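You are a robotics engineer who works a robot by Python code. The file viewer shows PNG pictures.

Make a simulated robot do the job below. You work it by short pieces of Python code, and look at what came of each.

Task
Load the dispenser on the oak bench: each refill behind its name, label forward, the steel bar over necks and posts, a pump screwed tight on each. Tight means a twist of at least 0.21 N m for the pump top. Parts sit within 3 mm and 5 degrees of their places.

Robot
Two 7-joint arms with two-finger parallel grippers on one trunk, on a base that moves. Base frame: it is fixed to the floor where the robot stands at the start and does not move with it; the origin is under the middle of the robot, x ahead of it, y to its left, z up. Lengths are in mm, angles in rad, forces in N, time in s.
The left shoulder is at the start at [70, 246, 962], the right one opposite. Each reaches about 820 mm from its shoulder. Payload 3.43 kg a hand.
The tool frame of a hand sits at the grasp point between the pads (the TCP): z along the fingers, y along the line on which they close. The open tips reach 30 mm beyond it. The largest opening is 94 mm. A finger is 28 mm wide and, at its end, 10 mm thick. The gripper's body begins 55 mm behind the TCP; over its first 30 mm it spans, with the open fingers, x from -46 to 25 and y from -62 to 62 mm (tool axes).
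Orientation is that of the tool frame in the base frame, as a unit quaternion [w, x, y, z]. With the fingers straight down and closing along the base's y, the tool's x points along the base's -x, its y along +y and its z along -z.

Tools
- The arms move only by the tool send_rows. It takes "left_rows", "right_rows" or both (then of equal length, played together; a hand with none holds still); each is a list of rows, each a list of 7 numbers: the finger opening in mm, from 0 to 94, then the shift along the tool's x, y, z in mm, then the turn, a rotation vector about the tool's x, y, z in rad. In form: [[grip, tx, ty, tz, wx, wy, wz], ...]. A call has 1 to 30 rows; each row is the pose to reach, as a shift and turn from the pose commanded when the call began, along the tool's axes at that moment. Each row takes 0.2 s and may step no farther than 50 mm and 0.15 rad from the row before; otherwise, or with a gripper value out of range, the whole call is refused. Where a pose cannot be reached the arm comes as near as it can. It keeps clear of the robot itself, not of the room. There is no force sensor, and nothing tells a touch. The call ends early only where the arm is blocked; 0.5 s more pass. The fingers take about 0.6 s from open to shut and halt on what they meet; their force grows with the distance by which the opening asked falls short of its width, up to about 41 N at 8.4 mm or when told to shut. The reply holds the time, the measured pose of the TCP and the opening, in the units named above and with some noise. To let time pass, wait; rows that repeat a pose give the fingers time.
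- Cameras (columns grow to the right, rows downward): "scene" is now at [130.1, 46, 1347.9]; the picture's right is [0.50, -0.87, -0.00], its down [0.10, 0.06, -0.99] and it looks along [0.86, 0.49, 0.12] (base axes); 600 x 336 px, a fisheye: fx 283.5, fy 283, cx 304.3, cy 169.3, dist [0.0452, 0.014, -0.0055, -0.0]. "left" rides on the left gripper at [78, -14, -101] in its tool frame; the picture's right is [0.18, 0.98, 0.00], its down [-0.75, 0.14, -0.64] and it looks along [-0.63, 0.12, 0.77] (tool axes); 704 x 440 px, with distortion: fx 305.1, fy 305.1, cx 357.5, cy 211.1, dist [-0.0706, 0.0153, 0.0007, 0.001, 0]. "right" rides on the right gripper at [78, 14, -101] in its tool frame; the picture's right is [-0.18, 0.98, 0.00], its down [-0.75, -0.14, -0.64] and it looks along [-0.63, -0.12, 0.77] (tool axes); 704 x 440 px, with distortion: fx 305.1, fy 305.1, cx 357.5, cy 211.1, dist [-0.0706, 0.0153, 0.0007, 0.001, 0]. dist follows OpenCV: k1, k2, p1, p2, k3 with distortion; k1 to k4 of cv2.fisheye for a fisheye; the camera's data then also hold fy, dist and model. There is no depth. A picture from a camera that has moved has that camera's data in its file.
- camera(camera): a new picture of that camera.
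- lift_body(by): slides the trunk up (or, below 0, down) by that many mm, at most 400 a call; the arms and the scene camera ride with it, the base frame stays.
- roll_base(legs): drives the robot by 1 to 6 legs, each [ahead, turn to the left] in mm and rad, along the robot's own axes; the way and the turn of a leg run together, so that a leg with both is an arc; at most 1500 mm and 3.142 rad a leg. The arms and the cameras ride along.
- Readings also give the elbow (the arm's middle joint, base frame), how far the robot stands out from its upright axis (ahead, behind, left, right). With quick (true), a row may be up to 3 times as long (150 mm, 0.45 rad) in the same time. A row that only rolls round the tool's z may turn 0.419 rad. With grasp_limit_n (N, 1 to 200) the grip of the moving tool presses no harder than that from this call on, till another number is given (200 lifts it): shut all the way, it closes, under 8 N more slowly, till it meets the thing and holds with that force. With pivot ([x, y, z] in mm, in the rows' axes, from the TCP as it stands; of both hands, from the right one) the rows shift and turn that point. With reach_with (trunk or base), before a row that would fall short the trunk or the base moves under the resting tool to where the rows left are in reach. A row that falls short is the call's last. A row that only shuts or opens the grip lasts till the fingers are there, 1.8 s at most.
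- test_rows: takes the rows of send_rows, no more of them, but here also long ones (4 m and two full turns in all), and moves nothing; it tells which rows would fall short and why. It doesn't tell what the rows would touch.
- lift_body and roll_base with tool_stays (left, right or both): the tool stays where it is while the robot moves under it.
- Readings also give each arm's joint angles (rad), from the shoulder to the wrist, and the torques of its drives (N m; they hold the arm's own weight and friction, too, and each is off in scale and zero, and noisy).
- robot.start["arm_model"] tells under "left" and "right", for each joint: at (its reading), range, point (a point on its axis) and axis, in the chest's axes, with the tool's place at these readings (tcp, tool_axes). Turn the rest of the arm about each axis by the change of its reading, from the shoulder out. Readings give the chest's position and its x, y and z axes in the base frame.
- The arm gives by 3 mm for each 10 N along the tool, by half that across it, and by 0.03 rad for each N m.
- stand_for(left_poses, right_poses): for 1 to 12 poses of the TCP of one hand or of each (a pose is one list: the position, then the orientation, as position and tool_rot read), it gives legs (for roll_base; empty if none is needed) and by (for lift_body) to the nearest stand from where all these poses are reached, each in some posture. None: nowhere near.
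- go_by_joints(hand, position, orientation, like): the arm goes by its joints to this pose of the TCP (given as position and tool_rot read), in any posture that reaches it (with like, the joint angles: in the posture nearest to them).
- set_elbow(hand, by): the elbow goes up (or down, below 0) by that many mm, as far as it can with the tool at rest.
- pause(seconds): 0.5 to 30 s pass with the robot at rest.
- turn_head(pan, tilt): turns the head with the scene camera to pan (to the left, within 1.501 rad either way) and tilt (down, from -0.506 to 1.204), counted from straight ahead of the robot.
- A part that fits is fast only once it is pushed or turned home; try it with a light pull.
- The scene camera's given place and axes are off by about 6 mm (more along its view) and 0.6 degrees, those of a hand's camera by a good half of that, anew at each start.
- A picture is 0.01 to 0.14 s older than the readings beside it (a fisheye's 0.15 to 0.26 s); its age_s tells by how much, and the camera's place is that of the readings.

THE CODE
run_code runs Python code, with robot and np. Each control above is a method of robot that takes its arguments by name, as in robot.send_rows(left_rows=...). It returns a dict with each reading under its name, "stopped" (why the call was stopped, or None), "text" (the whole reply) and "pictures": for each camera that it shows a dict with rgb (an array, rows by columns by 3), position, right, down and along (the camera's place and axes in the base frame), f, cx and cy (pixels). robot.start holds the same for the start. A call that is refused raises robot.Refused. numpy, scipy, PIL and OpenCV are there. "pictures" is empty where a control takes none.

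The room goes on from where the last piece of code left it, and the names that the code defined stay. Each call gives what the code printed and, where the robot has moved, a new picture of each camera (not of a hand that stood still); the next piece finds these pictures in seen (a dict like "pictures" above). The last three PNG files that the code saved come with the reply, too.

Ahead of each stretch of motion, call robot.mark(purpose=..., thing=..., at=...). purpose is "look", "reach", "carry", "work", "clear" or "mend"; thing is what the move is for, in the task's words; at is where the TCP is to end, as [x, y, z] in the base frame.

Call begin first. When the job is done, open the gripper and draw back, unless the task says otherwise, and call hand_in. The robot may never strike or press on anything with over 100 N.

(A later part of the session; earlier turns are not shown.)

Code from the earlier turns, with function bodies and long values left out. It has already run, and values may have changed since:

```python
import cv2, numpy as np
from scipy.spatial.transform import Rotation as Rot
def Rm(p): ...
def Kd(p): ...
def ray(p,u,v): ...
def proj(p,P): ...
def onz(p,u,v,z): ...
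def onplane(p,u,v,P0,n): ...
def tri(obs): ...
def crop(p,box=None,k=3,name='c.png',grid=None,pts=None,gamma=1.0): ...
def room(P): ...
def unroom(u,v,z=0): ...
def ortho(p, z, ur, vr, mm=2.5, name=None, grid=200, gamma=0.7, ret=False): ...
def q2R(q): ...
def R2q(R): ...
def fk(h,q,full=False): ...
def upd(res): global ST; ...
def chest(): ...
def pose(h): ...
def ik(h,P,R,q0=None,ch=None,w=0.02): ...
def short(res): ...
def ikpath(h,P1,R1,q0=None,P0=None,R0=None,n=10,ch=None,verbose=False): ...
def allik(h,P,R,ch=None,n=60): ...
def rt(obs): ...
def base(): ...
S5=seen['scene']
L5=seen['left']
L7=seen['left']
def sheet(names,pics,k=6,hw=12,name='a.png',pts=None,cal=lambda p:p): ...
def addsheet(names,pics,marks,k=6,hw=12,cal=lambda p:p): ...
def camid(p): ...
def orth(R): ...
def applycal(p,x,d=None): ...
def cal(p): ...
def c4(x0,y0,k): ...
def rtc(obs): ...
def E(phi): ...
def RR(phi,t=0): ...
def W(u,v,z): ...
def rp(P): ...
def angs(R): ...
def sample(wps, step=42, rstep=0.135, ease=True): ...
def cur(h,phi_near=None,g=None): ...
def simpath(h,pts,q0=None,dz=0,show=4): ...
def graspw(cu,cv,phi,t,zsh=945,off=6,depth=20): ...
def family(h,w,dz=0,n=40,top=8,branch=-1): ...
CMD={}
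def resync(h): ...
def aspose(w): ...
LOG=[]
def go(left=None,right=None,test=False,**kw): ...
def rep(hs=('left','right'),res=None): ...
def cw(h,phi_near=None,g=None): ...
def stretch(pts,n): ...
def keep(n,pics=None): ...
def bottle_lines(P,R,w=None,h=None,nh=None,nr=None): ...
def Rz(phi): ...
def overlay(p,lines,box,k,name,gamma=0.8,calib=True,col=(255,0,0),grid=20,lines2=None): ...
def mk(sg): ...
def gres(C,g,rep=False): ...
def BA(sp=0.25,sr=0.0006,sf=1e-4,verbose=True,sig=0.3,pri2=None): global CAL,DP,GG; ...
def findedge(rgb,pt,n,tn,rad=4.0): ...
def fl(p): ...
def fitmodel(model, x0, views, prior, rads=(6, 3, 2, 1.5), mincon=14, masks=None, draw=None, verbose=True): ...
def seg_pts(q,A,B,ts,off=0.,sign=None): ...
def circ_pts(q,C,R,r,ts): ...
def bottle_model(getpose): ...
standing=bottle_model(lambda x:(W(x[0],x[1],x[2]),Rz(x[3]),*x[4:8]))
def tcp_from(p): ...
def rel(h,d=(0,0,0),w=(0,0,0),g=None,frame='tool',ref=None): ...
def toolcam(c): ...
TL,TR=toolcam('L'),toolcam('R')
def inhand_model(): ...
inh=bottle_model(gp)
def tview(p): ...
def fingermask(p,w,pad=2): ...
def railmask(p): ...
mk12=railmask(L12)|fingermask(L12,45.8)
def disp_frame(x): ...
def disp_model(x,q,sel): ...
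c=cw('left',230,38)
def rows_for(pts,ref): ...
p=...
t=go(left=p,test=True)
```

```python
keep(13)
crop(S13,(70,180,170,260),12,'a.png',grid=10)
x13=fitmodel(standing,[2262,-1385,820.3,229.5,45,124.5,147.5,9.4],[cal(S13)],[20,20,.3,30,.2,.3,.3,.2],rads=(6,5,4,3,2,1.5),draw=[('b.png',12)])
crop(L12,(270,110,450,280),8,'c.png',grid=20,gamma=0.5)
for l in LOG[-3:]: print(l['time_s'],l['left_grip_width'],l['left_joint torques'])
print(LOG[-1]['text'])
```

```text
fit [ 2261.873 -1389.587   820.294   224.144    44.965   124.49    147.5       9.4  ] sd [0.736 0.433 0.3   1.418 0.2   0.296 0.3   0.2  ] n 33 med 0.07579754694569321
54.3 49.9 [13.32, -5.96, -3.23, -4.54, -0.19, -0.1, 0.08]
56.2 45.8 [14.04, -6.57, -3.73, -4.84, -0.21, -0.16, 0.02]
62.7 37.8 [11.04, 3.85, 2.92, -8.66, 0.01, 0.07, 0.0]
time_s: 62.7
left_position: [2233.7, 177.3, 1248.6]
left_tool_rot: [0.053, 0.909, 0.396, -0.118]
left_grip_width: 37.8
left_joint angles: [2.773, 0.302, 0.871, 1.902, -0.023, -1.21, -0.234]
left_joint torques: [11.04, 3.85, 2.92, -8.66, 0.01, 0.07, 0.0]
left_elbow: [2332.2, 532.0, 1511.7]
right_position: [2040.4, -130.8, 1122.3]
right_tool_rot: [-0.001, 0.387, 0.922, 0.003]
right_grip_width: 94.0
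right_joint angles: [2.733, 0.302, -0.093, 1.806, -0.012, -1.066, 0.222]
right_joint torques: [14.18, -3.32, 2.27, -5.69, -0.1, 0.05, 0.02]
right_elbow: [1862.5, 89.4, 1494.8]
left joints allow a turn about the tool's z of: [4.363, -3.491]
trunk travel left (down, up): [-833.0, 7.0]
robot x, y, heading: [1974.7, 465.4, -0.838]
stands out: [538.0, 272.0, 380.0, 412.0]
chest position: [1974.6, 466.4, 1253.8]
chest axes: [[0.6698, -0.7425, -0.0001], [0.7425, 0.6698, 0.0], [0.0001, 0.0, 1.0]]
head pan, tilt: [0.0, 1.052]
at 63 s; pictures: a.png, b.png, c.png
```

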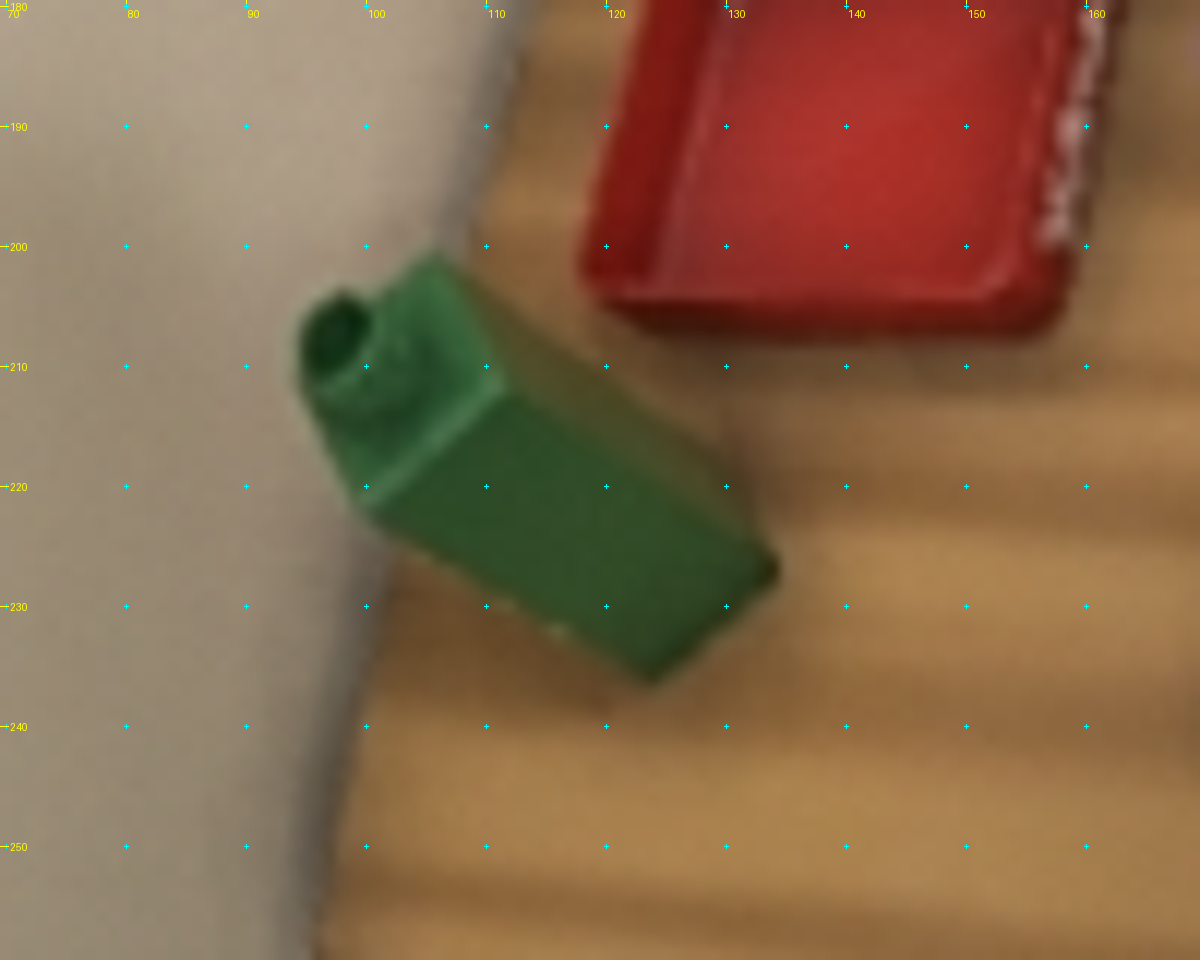

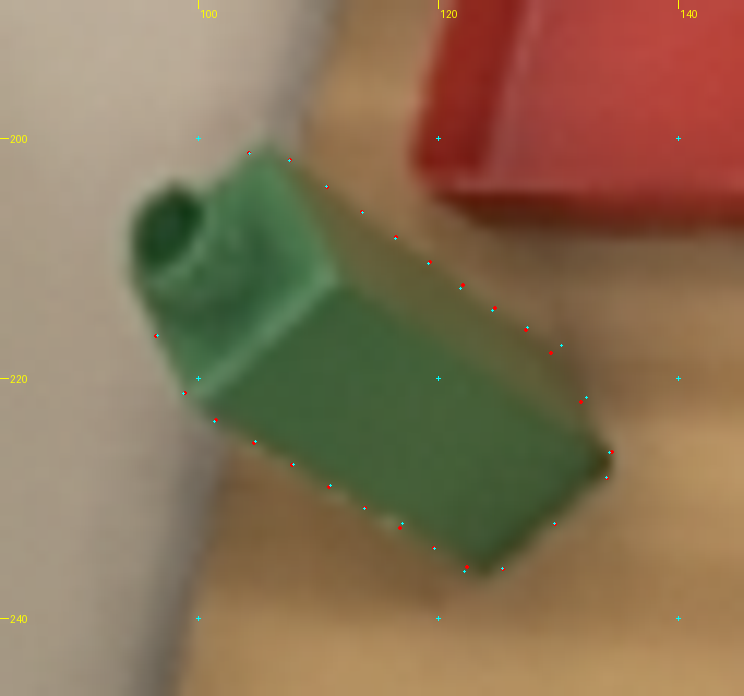

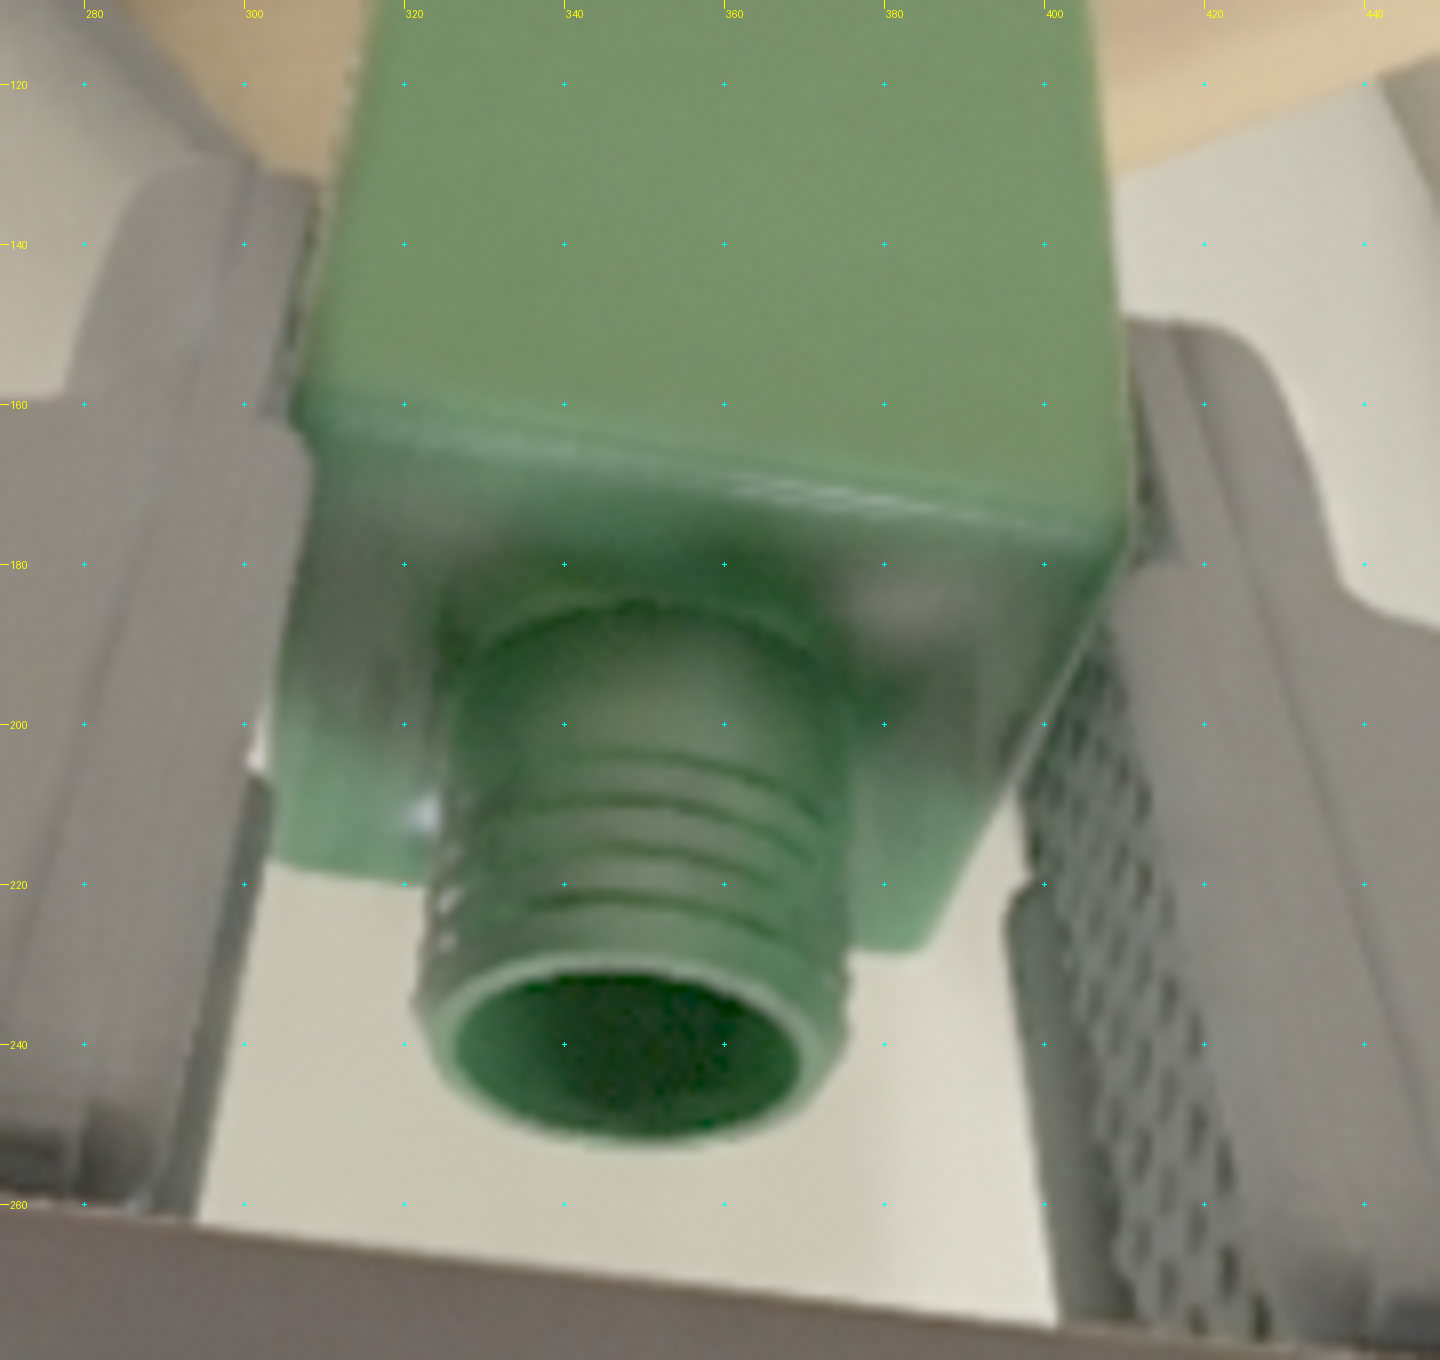

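```python
print([repr(float(x)) for x in p[:,5]]); print(np.round(p[:7],1))
for l in LOG[-5:]: print(l['time_s'],l['left_grip_width'],l['stopped'])
crop(L13,(250,0,520,230),6,'a.png',grid=20)
```

```text
['38.0', '38.0', '38.0', '38.0', '38.0', '38.0', '38.0', '38.0', '38.0', '38.0', '38.0', '38.0', '38.0', '38.0', '38.0', '38.0', '38.0', '38.0', '38.0', '38.0', '38.0', '38.0', '38.0', '38.0', '38.0', '38.0', '38.0', '38.0', '38.0']
[[ 2266.2 -1366.9   974.7   229.5    15.     38. ]
 [ 2255.5 -1382.6  1014.2   226.4    15.     38. ]
 [ 2241.1 -1411.9  1039.5   218.2    15.     38. ]
 [ 2227.3 -1438.6  1057.    209.7    15.     38. ]
 [ 2212.5 -1462.   1072.5   201.3    15.     38. ]
 [ 2195.2 -1481.4  1088.6   192.9    15.     38. ]
 [ 2176.9 -1500.6  1103.8   184.4    15.     38. ]]
52.9 50.3 None
53.7 50.3 None
54.3 49.9 None
56.2 45.8 None
62.7 37.8 None
at 63 s; pictures: a.png
```

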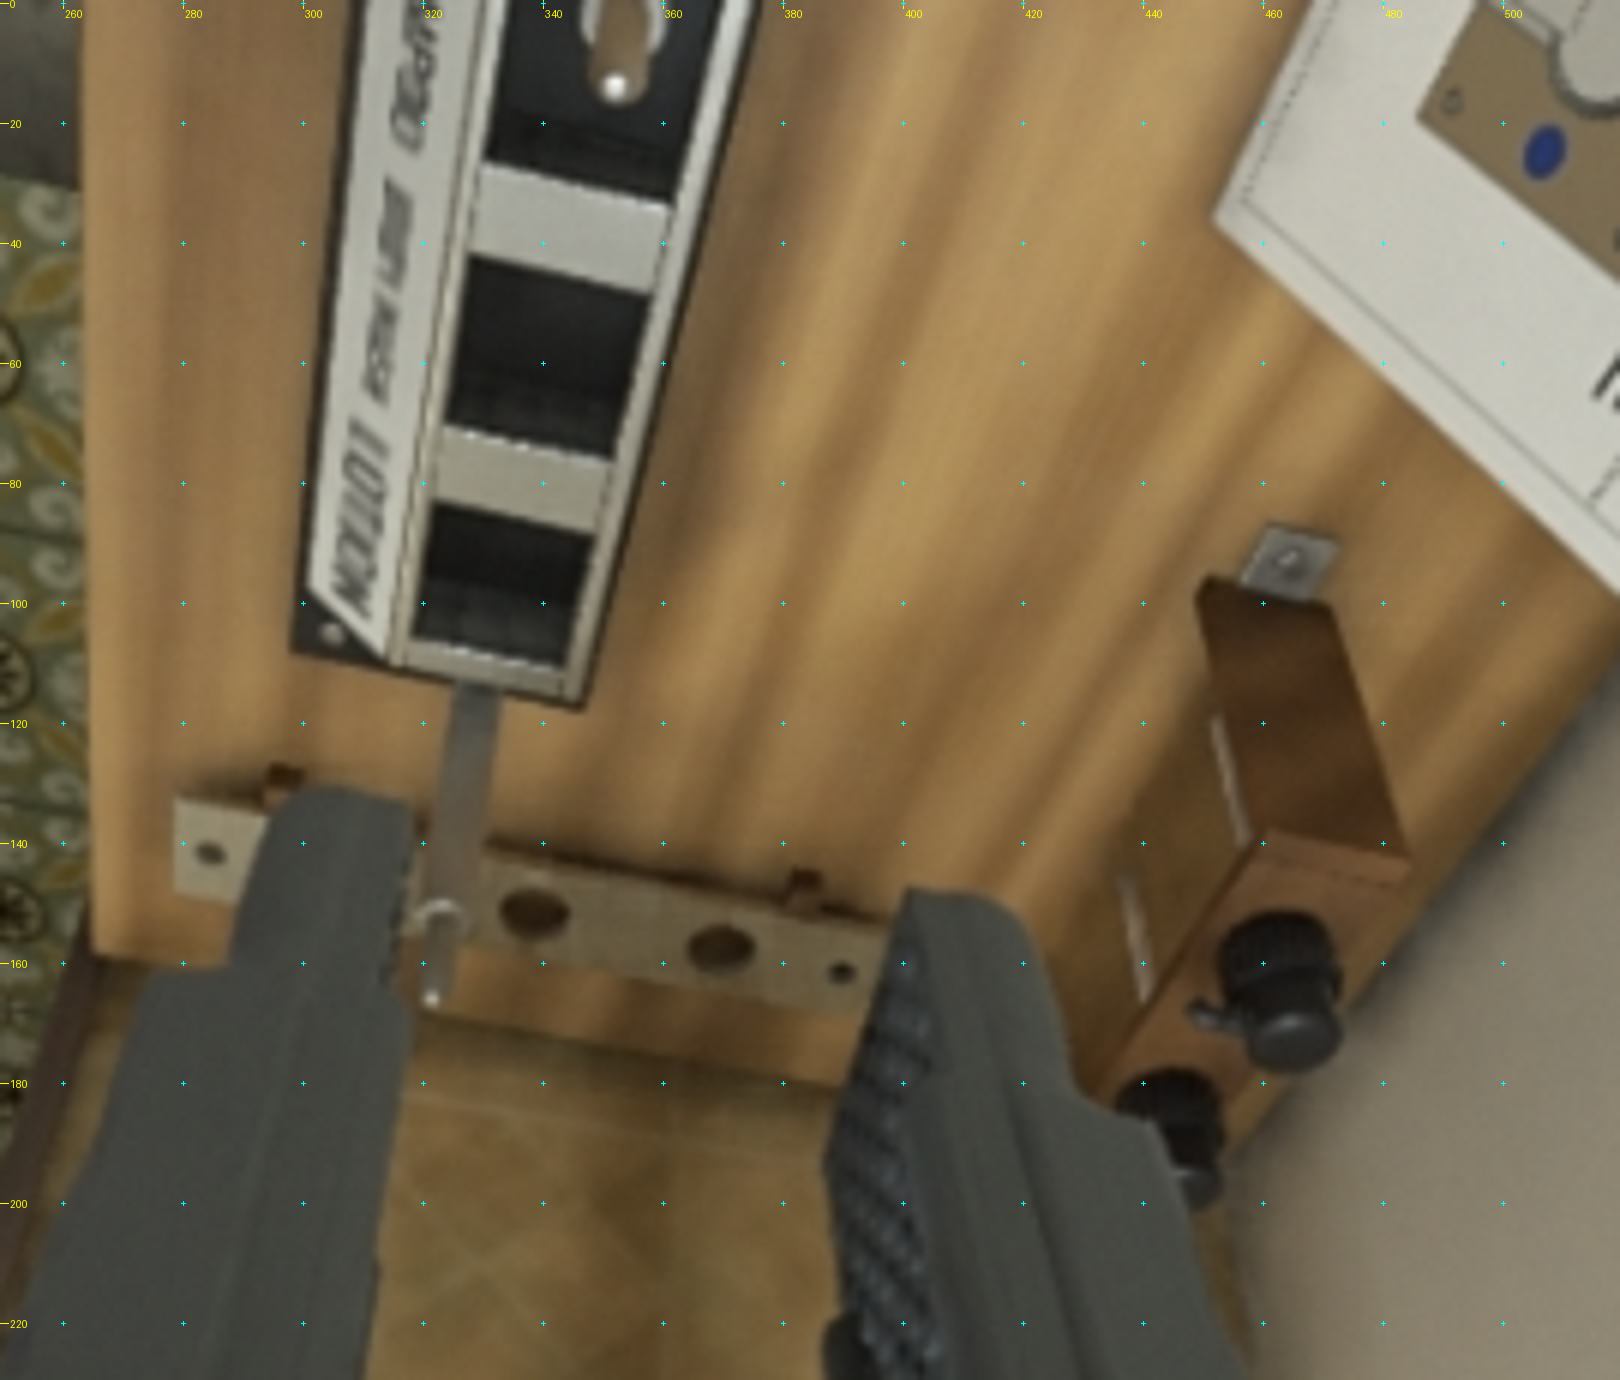

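```python
xo=fitmodel(standing,[2190,-1716,820.3,74,45.3,124.5,147.5,9.4],[cal(S13),cal(S8),cal(S5),cal(L5)],[8,8,1.5,10,.3,.5,.5,.2],rads=(4,3,2,1.5),masks=[None,None,None,railmask(L5)|fingermask(L5,94)],draw=[('a.png',14),(None,0),(None,0),('b.png',8)])
xp=fitmodel(standing,[2046,-1480,820.3,69,45.3,124.5,147.5,9.4],[cal(S13),cal(S8),cal(S5),cal(L7)],[8,8,1.5,10,.3,.5,.5,.2],rads=(4,3,2,1.5),draw=[(None,0),(None,0),(None,0),('c.png',7)])
print('back wall',[room(onz(cal(S13),u,v,820.5)) for u,v in((133,129.5),(345,116))],room(onz(cal(L7),*c4(420,0,5)(690,1365),820.5)))
c=cw('left',3,38)
p=sample([c,[1950,-1510,1150,40,8,60],[2185,-1530,1075,74,4,68]]); simpath('left',p); t=go(left=p,test=True)
```

```text
fit [ 2190.881 -1714.566   819.773    76.107    44.829   124.5     147.168     9.041] sd [0.264 0.567 0.489 1.038 0.32  0.405 0.438 0.266] n 121 med 0.11954739583538793
fit [ 2044.618 -1478.078   817.404    68.792    45.207   126.04    147.83      9.183] sd [0.387 0.291 1.056 0.403 0.177 0.741 0.638 0.088] n 168 med 0.20014613632334122
back wall [array([ 2347.312, -1754.641]), array([ 1591.825, -1769.016])] [ 2347.354 -1765.384]
   [ 1852. -1484.  1189.    24.    11.] [ 2.81  0.4   0.53  2.   -0.18 -1.1  -0.16] err 0.0 0.0 el [ 2082. -1231.  1504.]
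   [ 2005. -1517.  1130.    48.     7.] [ 2.82  0.49  0.13  1.98 -0.31 -1.   -0.09] err 0.0 0.0 el [ 2117. -1228.  1489.]
   [ 2165. -1530.  1081.    71.     4.] [ 2.74  0.62 -0.17  1.77 -0.34 -0.98 -0.07] err 0.0 0.0 el [ 2156. -1238.  1457.]
   [ 2185. -1530.  1075.    74.     4.] [ 2.73  0.64 -0.19  1.73 -0.33 -0.98 -0.07] err 0.0 0.0 el [ 2162. -1239.  1451.]
every row is in reach
at 63 s; pictures: scene, a.png, b.png, c.png
```

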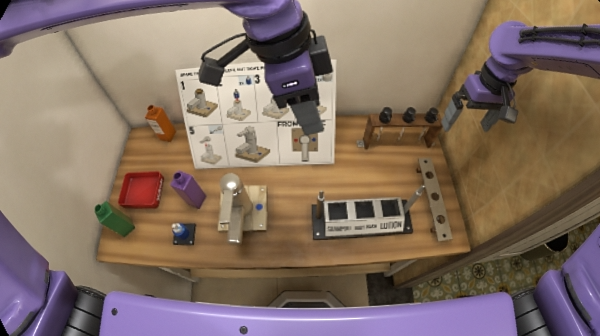

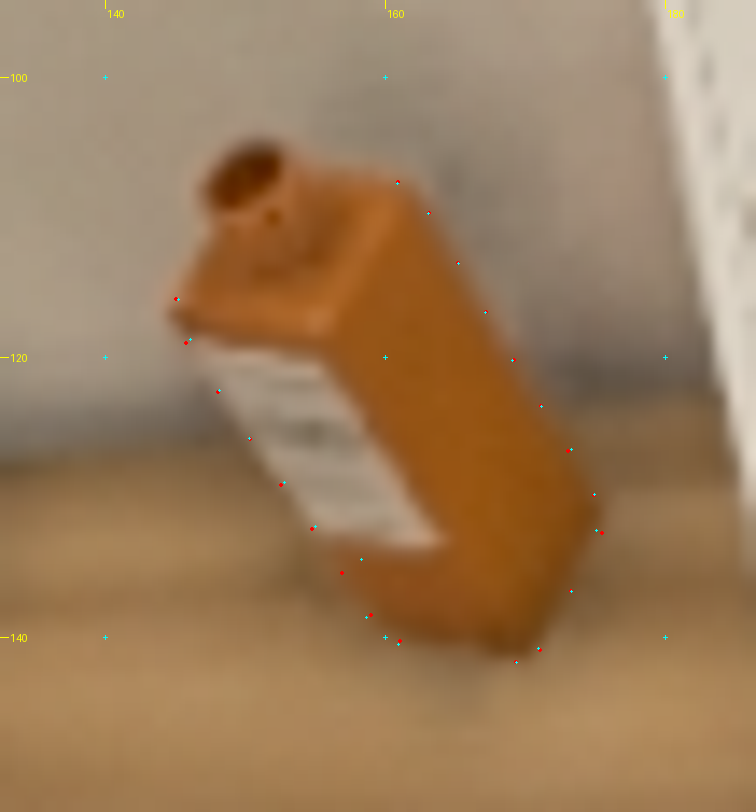

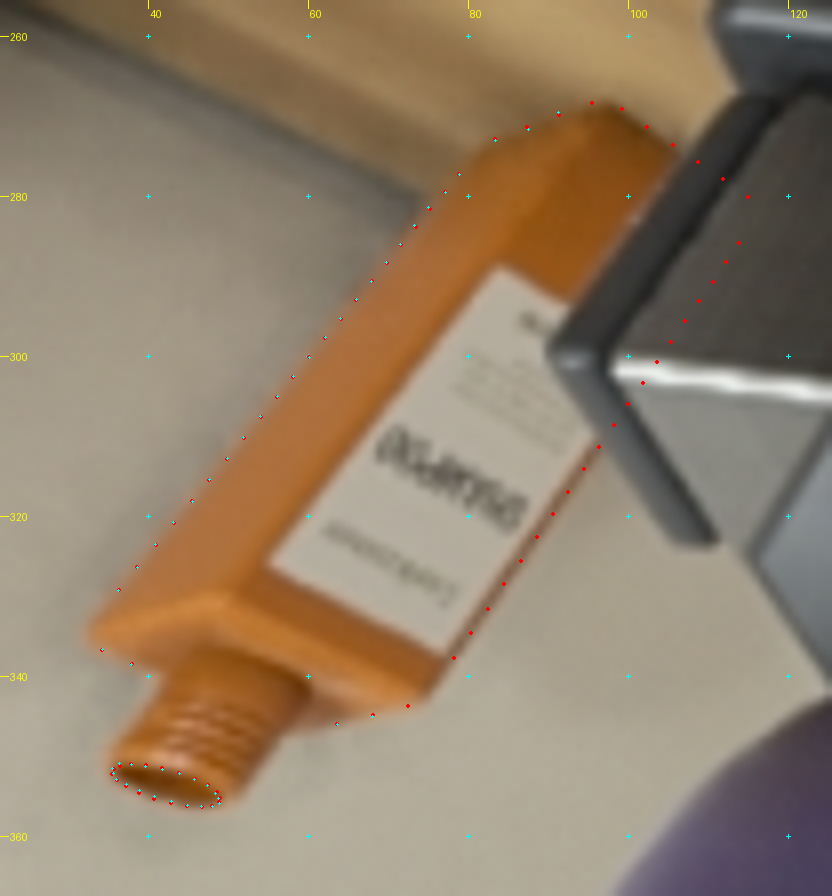

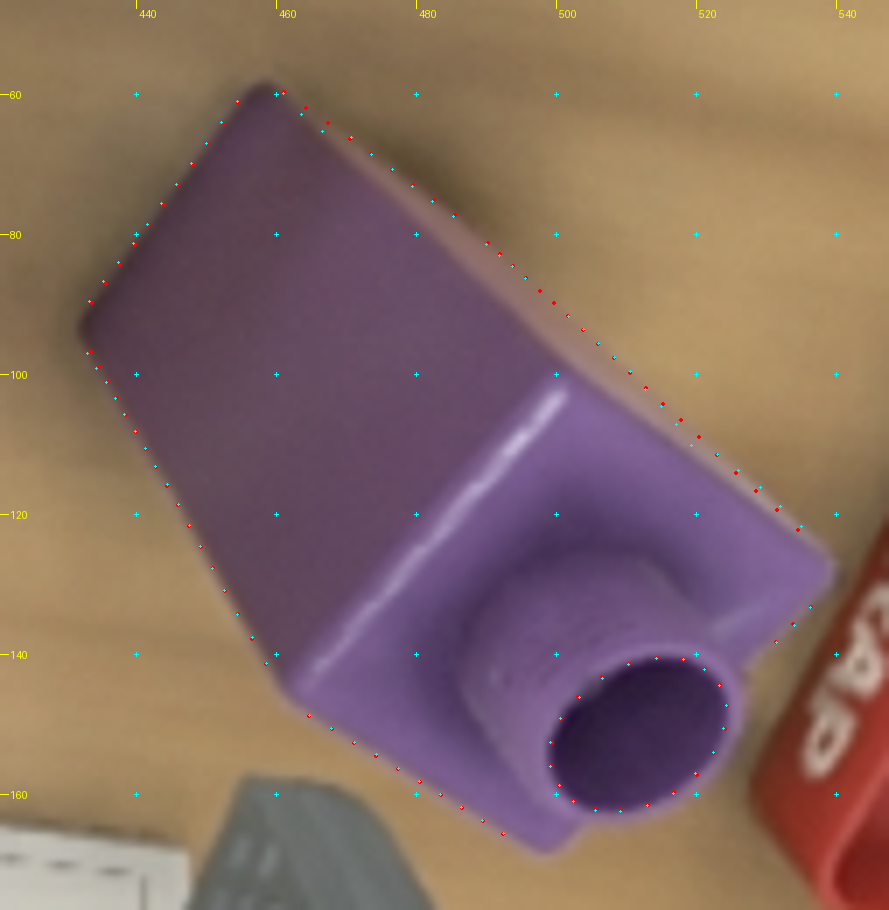

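```python
def vcam(h,w):
    P,R=aspose(w); T=TL if h=='left' else TR; q=dict(T); q['position']=P+R@T['position']; M=R@Rm(T); q['right'],q['down'],q['along']=M.T; return q
lab=[W(xp[0],xp[1],0)+22.6*E(-21)+s_*18*E(69)+[0,0,z] for z in(862,930) for s_ in(-1,1)]
for w in([2185,-1530,1075,74,4],[2170,-1520,1075,66,0],[2150,-1520,1070,60,0],[2160,-1500,1070,68,0]):
    q=vcam('left',w); print(w,np.round(proj(q,lab)).tolist(),np.round(proj(q,[W(xo[0],xo[1],z) for z in(820,945)])).tolist())
```

```text
[2185, -1530, 1075, 74, 4] [[219.0, 34.0], [219.0, -11.0], [189.0, 57.0], [185.0, 5.0]] [[374.0, 176.0], [377.0, 244.0]]
[2170, -1520, 1075, 66, 0] [[243.0, 76.0], [239.0, 37.0], [219.0, 101.0], [212.0, 55.0]] [[400.0, 192.0], [413.0, 257.0]]
[2150, -1520, 1070, 60, 0] [[263.0, 82.0], [257.0, 43.0], [243.0, 109.0], [233.0, 62.0]] [[428.0, 186.0], [449.0, 252.0]]
[2160, -1500, 1070, 68, 0] [[257.0, 91.0], [257.0, 54.0], [237.0, 119.0], [234.0, 75.0]] [[404.0, 205.0], [417.0, 272.0]]
at 63 s; pictures: none, as the robot has not moved
```

```python
robot.mark(purpose="reach",thing="orange SHAMPOO refill",at=list(W(2194,-1700,953)))
p=sample([c,[1950,-1505,1150,38,7,60],[2170,-1520,1075,67,0,68]]); r=go(left=p); keep(14)
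crop(L14,(150,0,480,280),5,'a.png',grid=20)
```

```text
left [ 2171.1 -1520.   1078.3] ang [66.9 -0.1 -0.1] g 68.3 q [2.737, 0.696, -0.119, 1.751, -0.419, -1.117, -0.035] el [ 2169. -1234.  1444.] | err [1.1 0.  3.3] [0.001 0.002 0.001]
    tq [12.71, -11.56, 3.04, -7.11, -0.15, -0.25, 0.1] t 65.9 chest z 1253.6
at 66 s; pictures: scene, left, a.png
```

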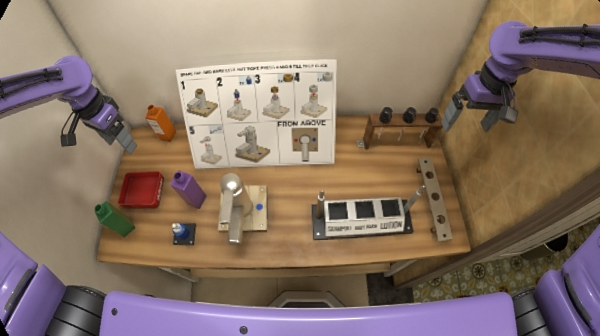

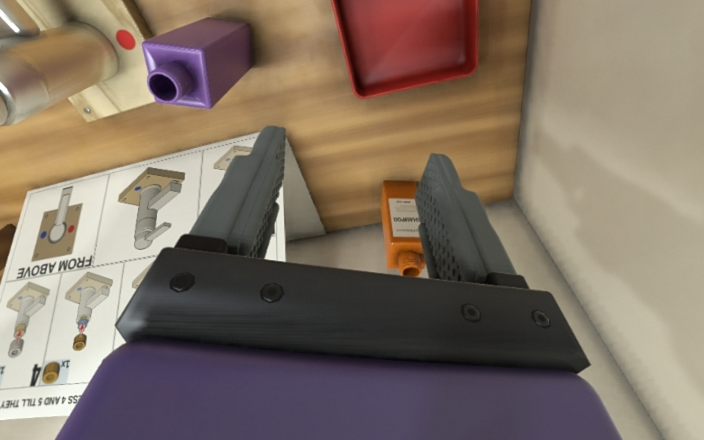

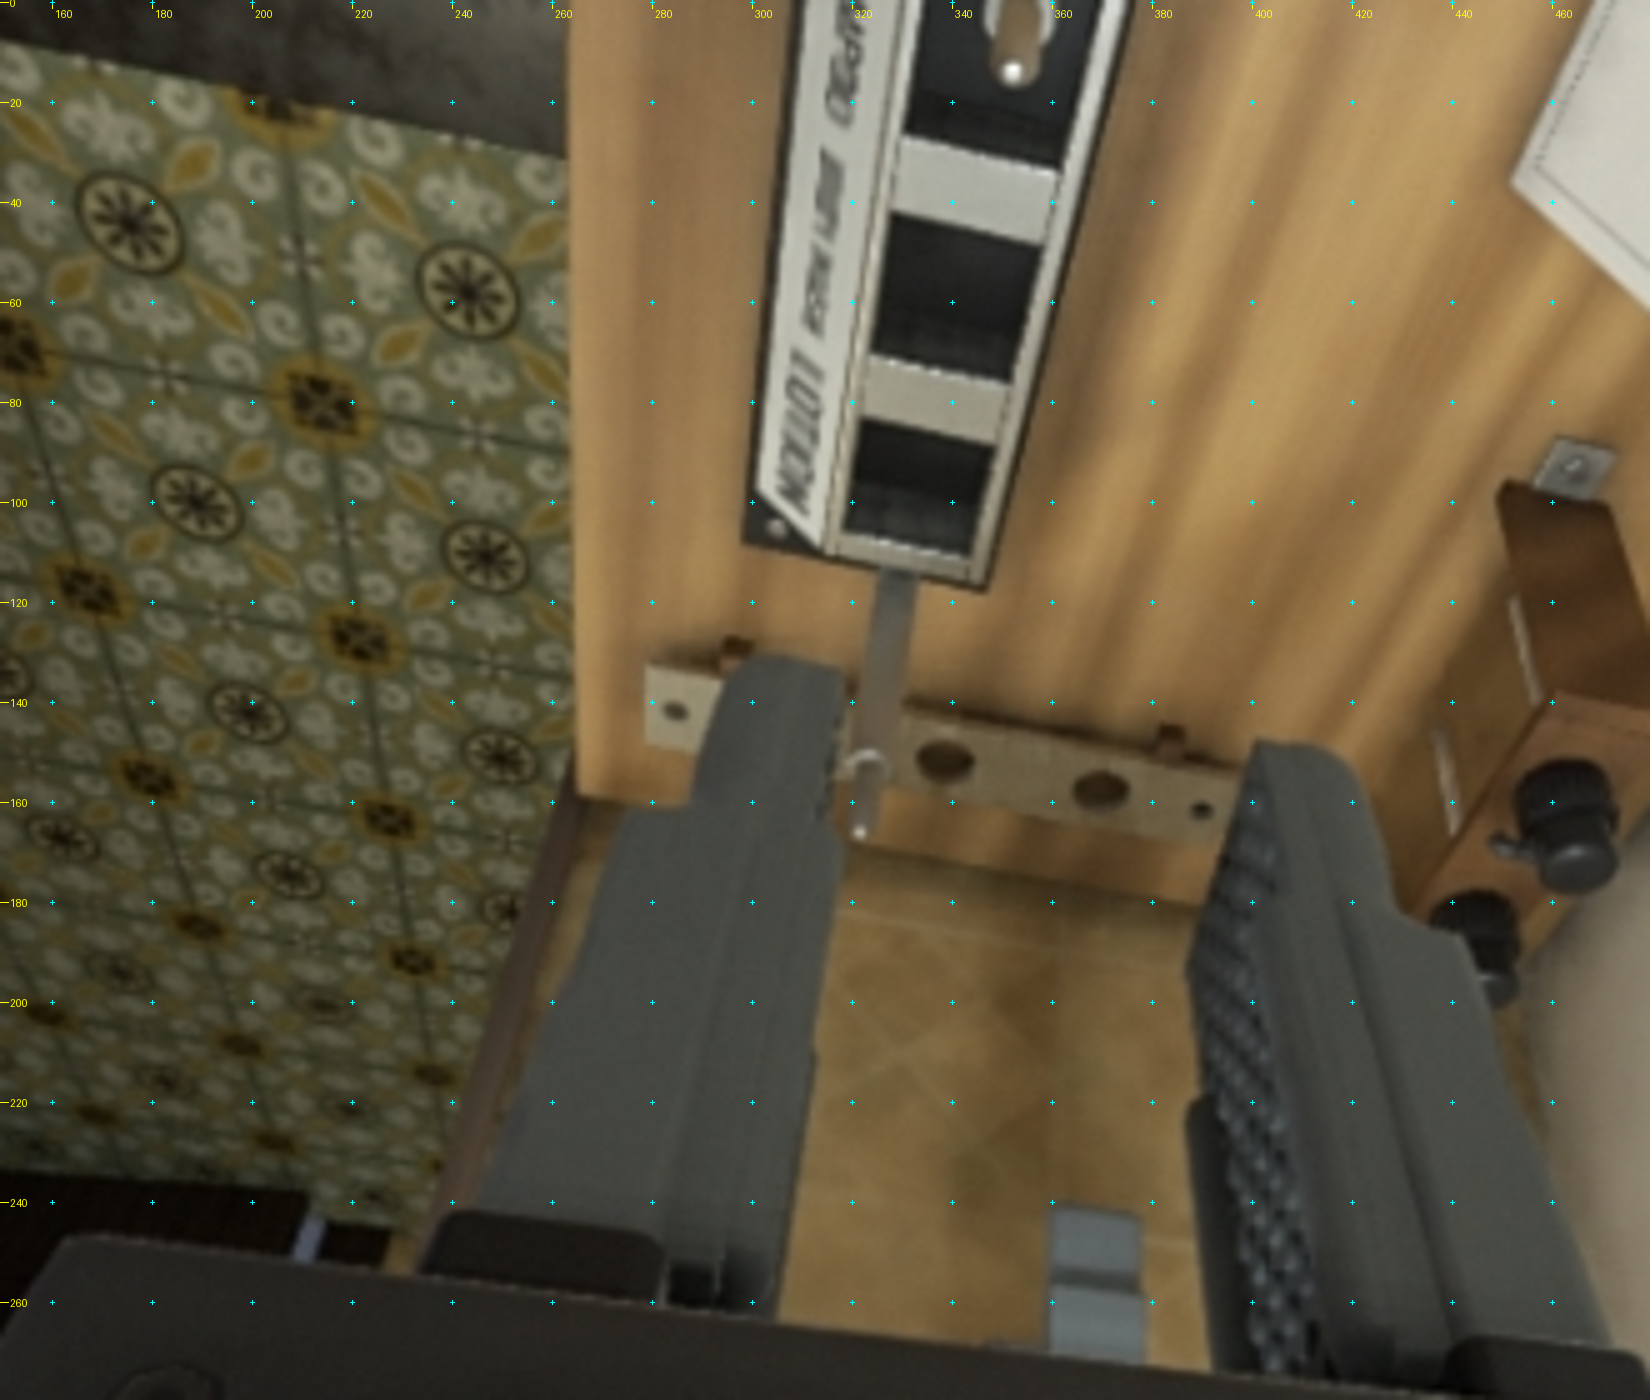

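```python
keep(14)
def snap(n,cams=('left',)):
    pics={}
    for c in cams: pics.update(robot.camera(camera=c)['pictures'])
    keep(n,pics)
CMD['left']=(CMD['left'][0]+W(1.2,0,2.7),CMD['left'][1])
m14=railmask(L14)|fingermask(L14,68.3)
xo=fitmodel(standing,xo,[cal(L14),cal(S13),cal(S8),cal(S5),cal(L5)],[8,8,1.5,10,.3,.5,.5,.2],rads=(4,3,2,1.5),masks=[m14,None,None,None,railmask(L5)|fingermask(L5,94)],draw=[('a.png',8)])
xp=fitmodel(standing,[2045,-1478,820,68.8,45.3,124.5,147.5,9.4],[cal(L14),cal(S13),cal(S8),cal(S5),cal(L7)],[8,8,1.5,10,.3,.5,.5,.2],rads=(4,3,2,1.5),draw=[('b.png',7)])
print('walls',[room(onz(cal(L14),u,v,820.5)) for u,v in((335,232),(380,223),(513,199),(526,50))])
print('sheet',[room(onz(cal(L14),u,v,820.5)) for u,v in((326,232),(286,138))])
crop(L14,(270,120,540,300),6,'c.png',grid=20)
```

```text
fit [ 2190.912 -1714.206   819.831    75.684    44.84    124.562   147.172     9.001] sd [0.179 0.344 0.379 0.663 0.212 0.358 0.308 0.151] n 159 med 0.11060336365645645
fit [ 2043.914 -1477.342   822.621    67.95     45.207   120.792   143.141     9.244] sd [0.076 0.048 0.495 0.236 0.074 0.557 0.532 0.088] n 258 med 0.24094072311177822
walls [array([ 2082.287, -1771.888]), array([ 2157.014, -1768.394]), array([ 2361.978, -1764.458]), array([ 2356.153, -1551.973])]
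sheet [array([ 2067.993, -1768.692]), array([ 2064.236, -1596.792])]
at 66 s; pictures: a.png, b.png, c.png
```

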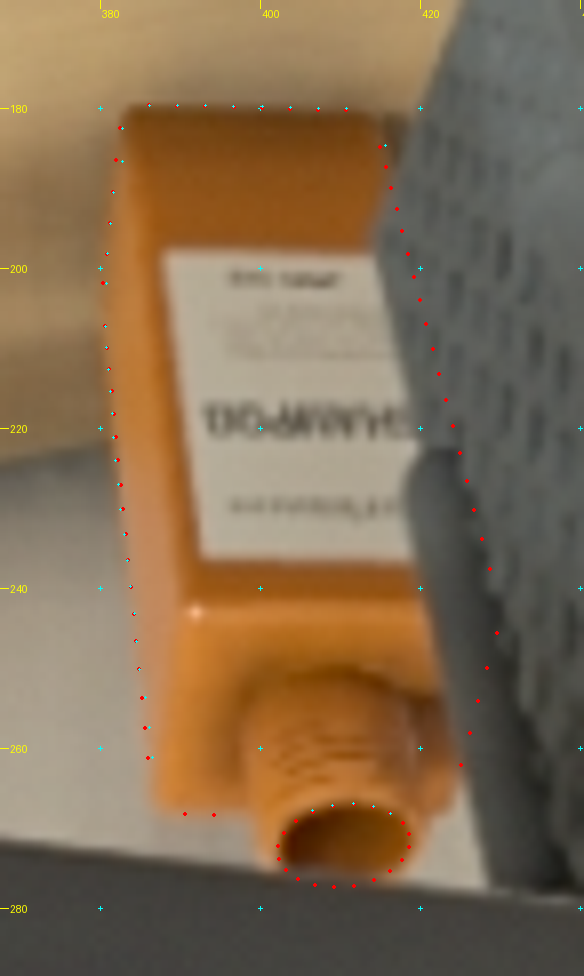

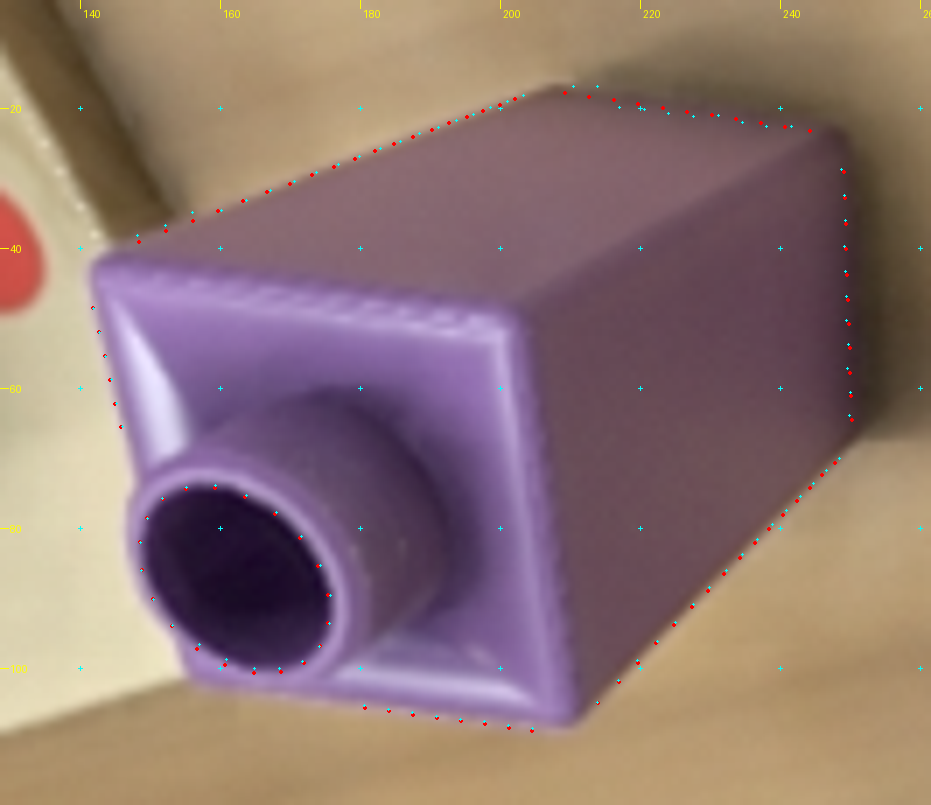

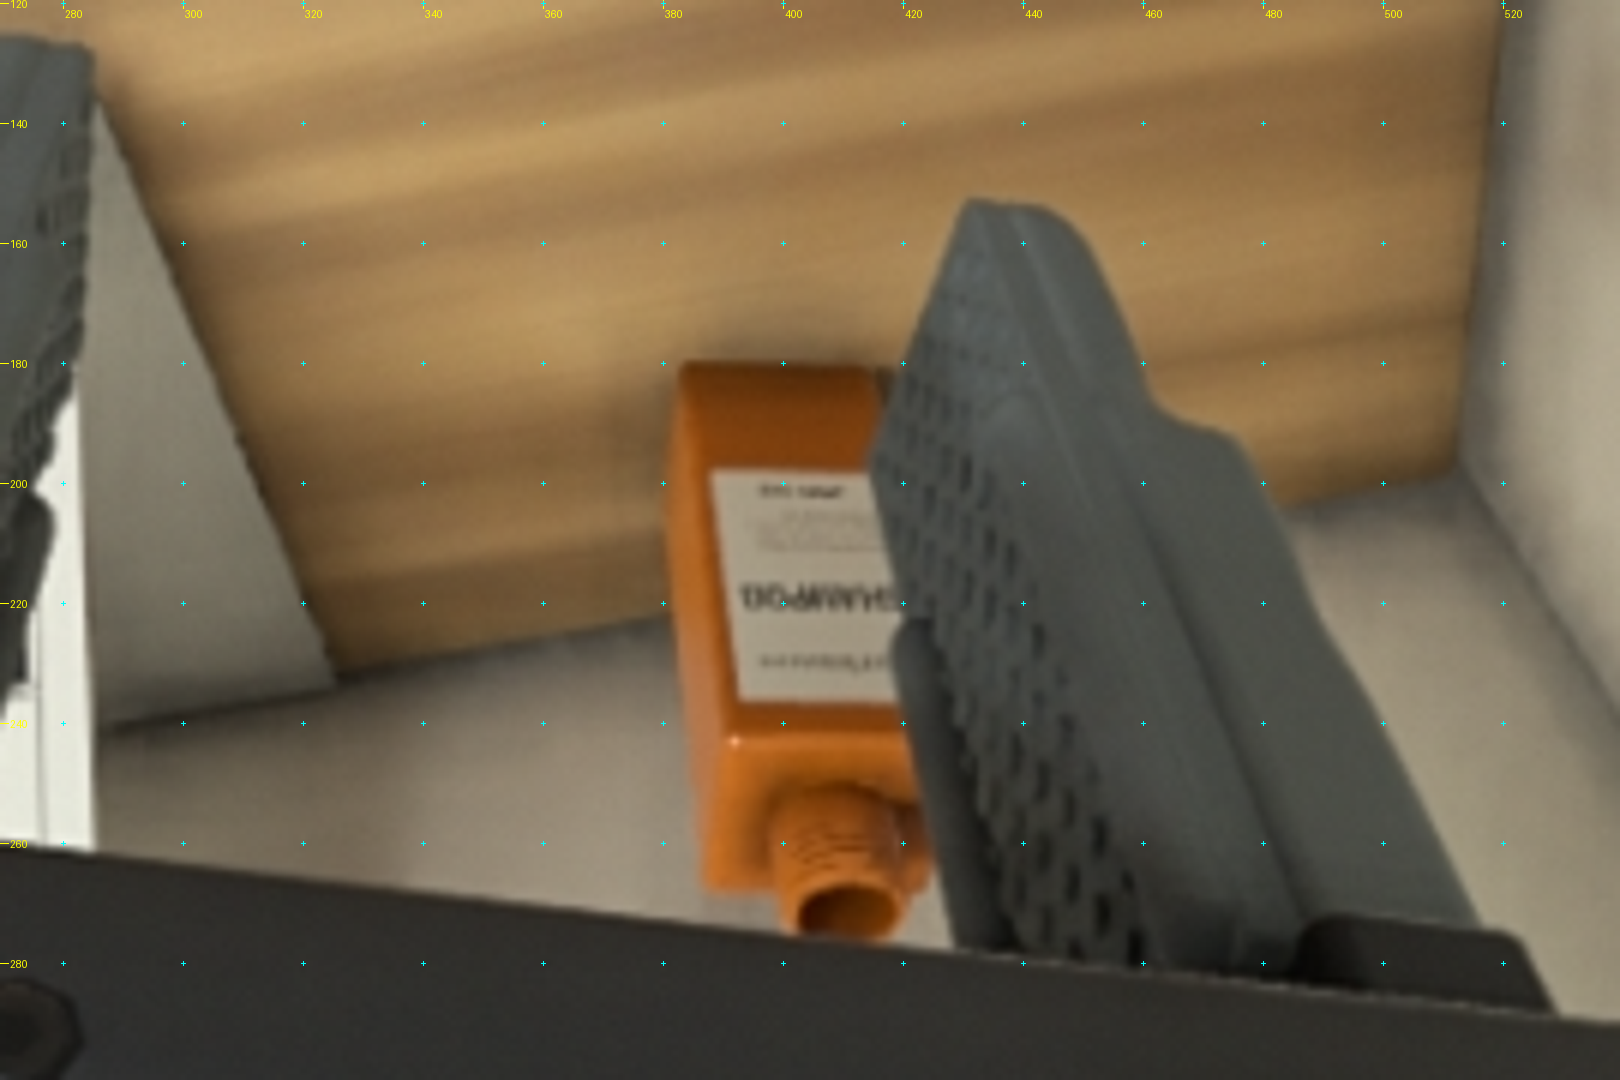

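```python
go_=graspw(xo[0],xo[1],xo[3],12,zsh=944.4,off=1.5,depth=20.5); print(go_)
c=cw('left',70,68)
p=sample([c,[go_[0]+6,go_[1]+35,1025,go_[3],12,66],[go_[0]+2,go_[1]+8,985,go_[3],12,66],go_+[66]],step=36); simpath('left',p)
t=go(left=p,test=True)
if 'every row' in t['text']:
    r=go(left=p); snap(15)
    xh=fitmodel(inh,[-6,0,10,0,0.209,0,45.3,124.5,23,9.4],[tview(L15)],[4,4,4,.01,.01,.03,.3,.5,.5,.2],rads=(6,4,3,2,1.5),masks=[railmask(L15)|fingermask(L15,66)],draw=[('a.png',5)])
```

```text
[np.float64(2192.8247088099956), np.float64(-1706.709292363021), np.float64(953.2444280220142), np.float64(75.68406288288382), 12]
   [ 2197. -1636.  1048.    75.    11.] [ 2.32  0.71  0.13  1.29 -0.32 -1.01 -0.11] err 0.0 0.0 el [ 2168. -1303.  1383.]
   [ 2193. -1707.   953.    76.    12.] [ 1.75  0.57  0.37  0.72 -0.13 -1.05 -0.23] err 0.0 0.0 el [ 2127. -1370.  1272.]
every row is in reach
left [ 2192.1 -1704.8   950.5] ang [75.6 12.2  0.2] g 65.3 q [1.768, 0.579, 0.368, 0.752, -0.152, -1.028, -0.23] el [ 2128. -1369.  1276.] | err [-0.8  1.9 -2.7] [-0.003 -0.004  0.002]
    tq [20.26, -2.51, 1.84, -8.05, -0.1, 0.02, 0.01] t 68.4 chest z 1253.4
fit [ -7.733   1.221   2.84    0.009   0.231  -0.011  42.189 124.491  17.434   9.763] sd [0.854 0.136 0.897 0.001 0.005 0.003 0.334 0.499 0.264 0.154] n 151 med 0.17073914436181234
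at 68 s; pictures: scene, left, a.png
```

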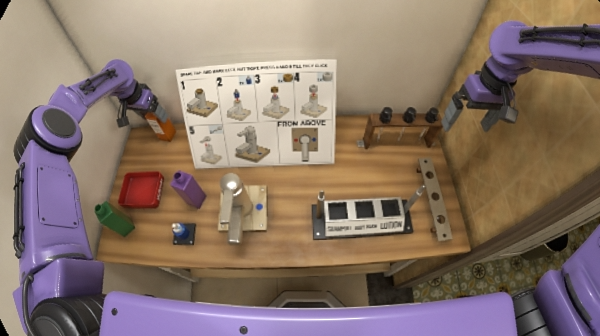

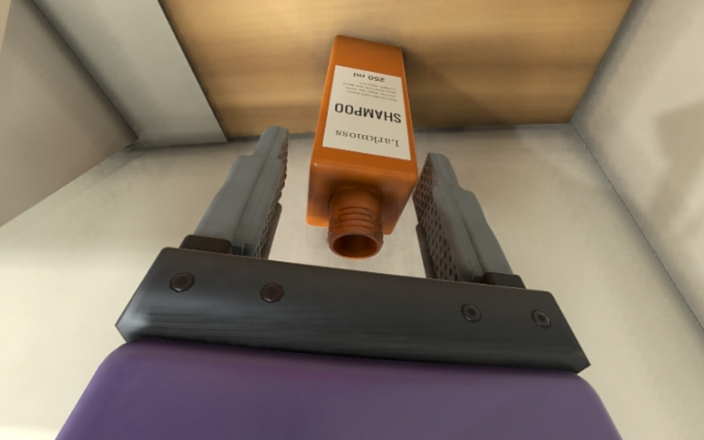

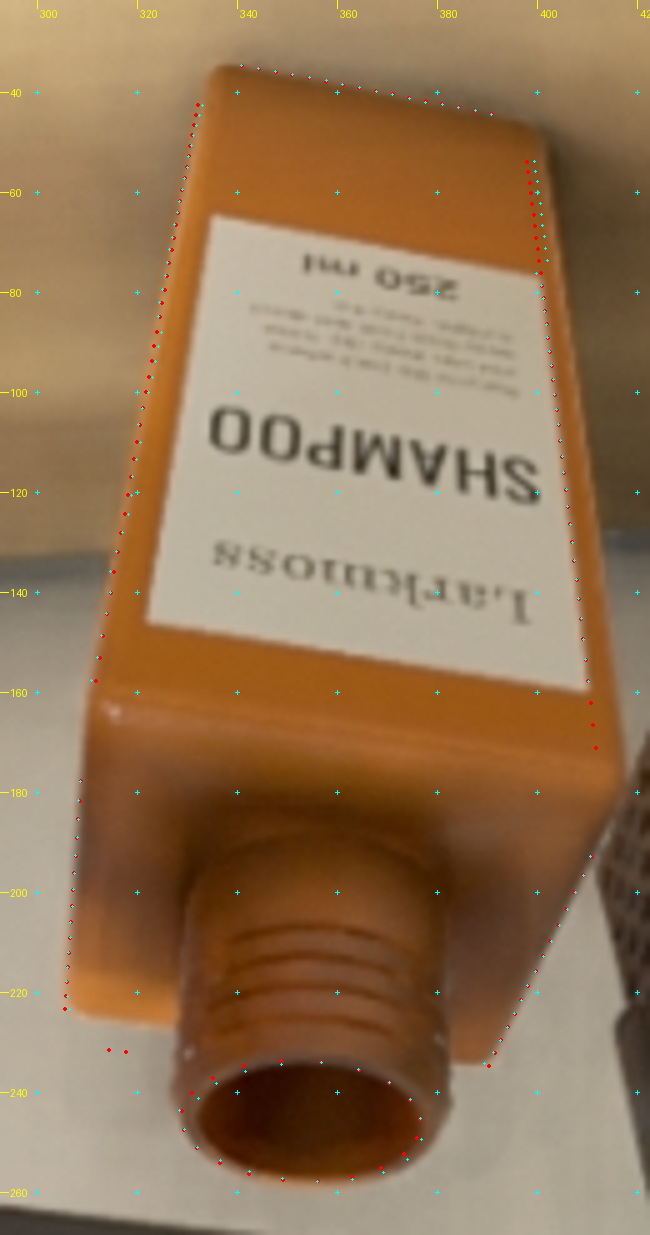

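```python
PRI=[3,2,3,.01,.01,.02,.05,.1,.1,.1]
xh=fitmodel(inh,[-7.5,2.3,9,0.0,0.215,0,45.4,124.3,22.8,9.45],[tview(L15)],PRI,rads=(2.5,2,1.5,1.2),masks=[railmask(L15)|fingermask(L15,66)],draw=[('a.png',5)])
print('shoulder z at near rib',xh[2]-(12-xh[0])*np.tan(xh[4]))
```

```text
fit [ -8.382   2.316   9.474  -0.002   0.213  -0.002  45.382 124.316  22.817   9.51 ] sd [0.214 0.051 0.214 0.001 0.002 0.003 0.059 0.103 0.093 0.093] n 152 med 0.16496272018594554
shoulder z at near rib 5.071644684280962
at 68 s; pictures: a.png
```

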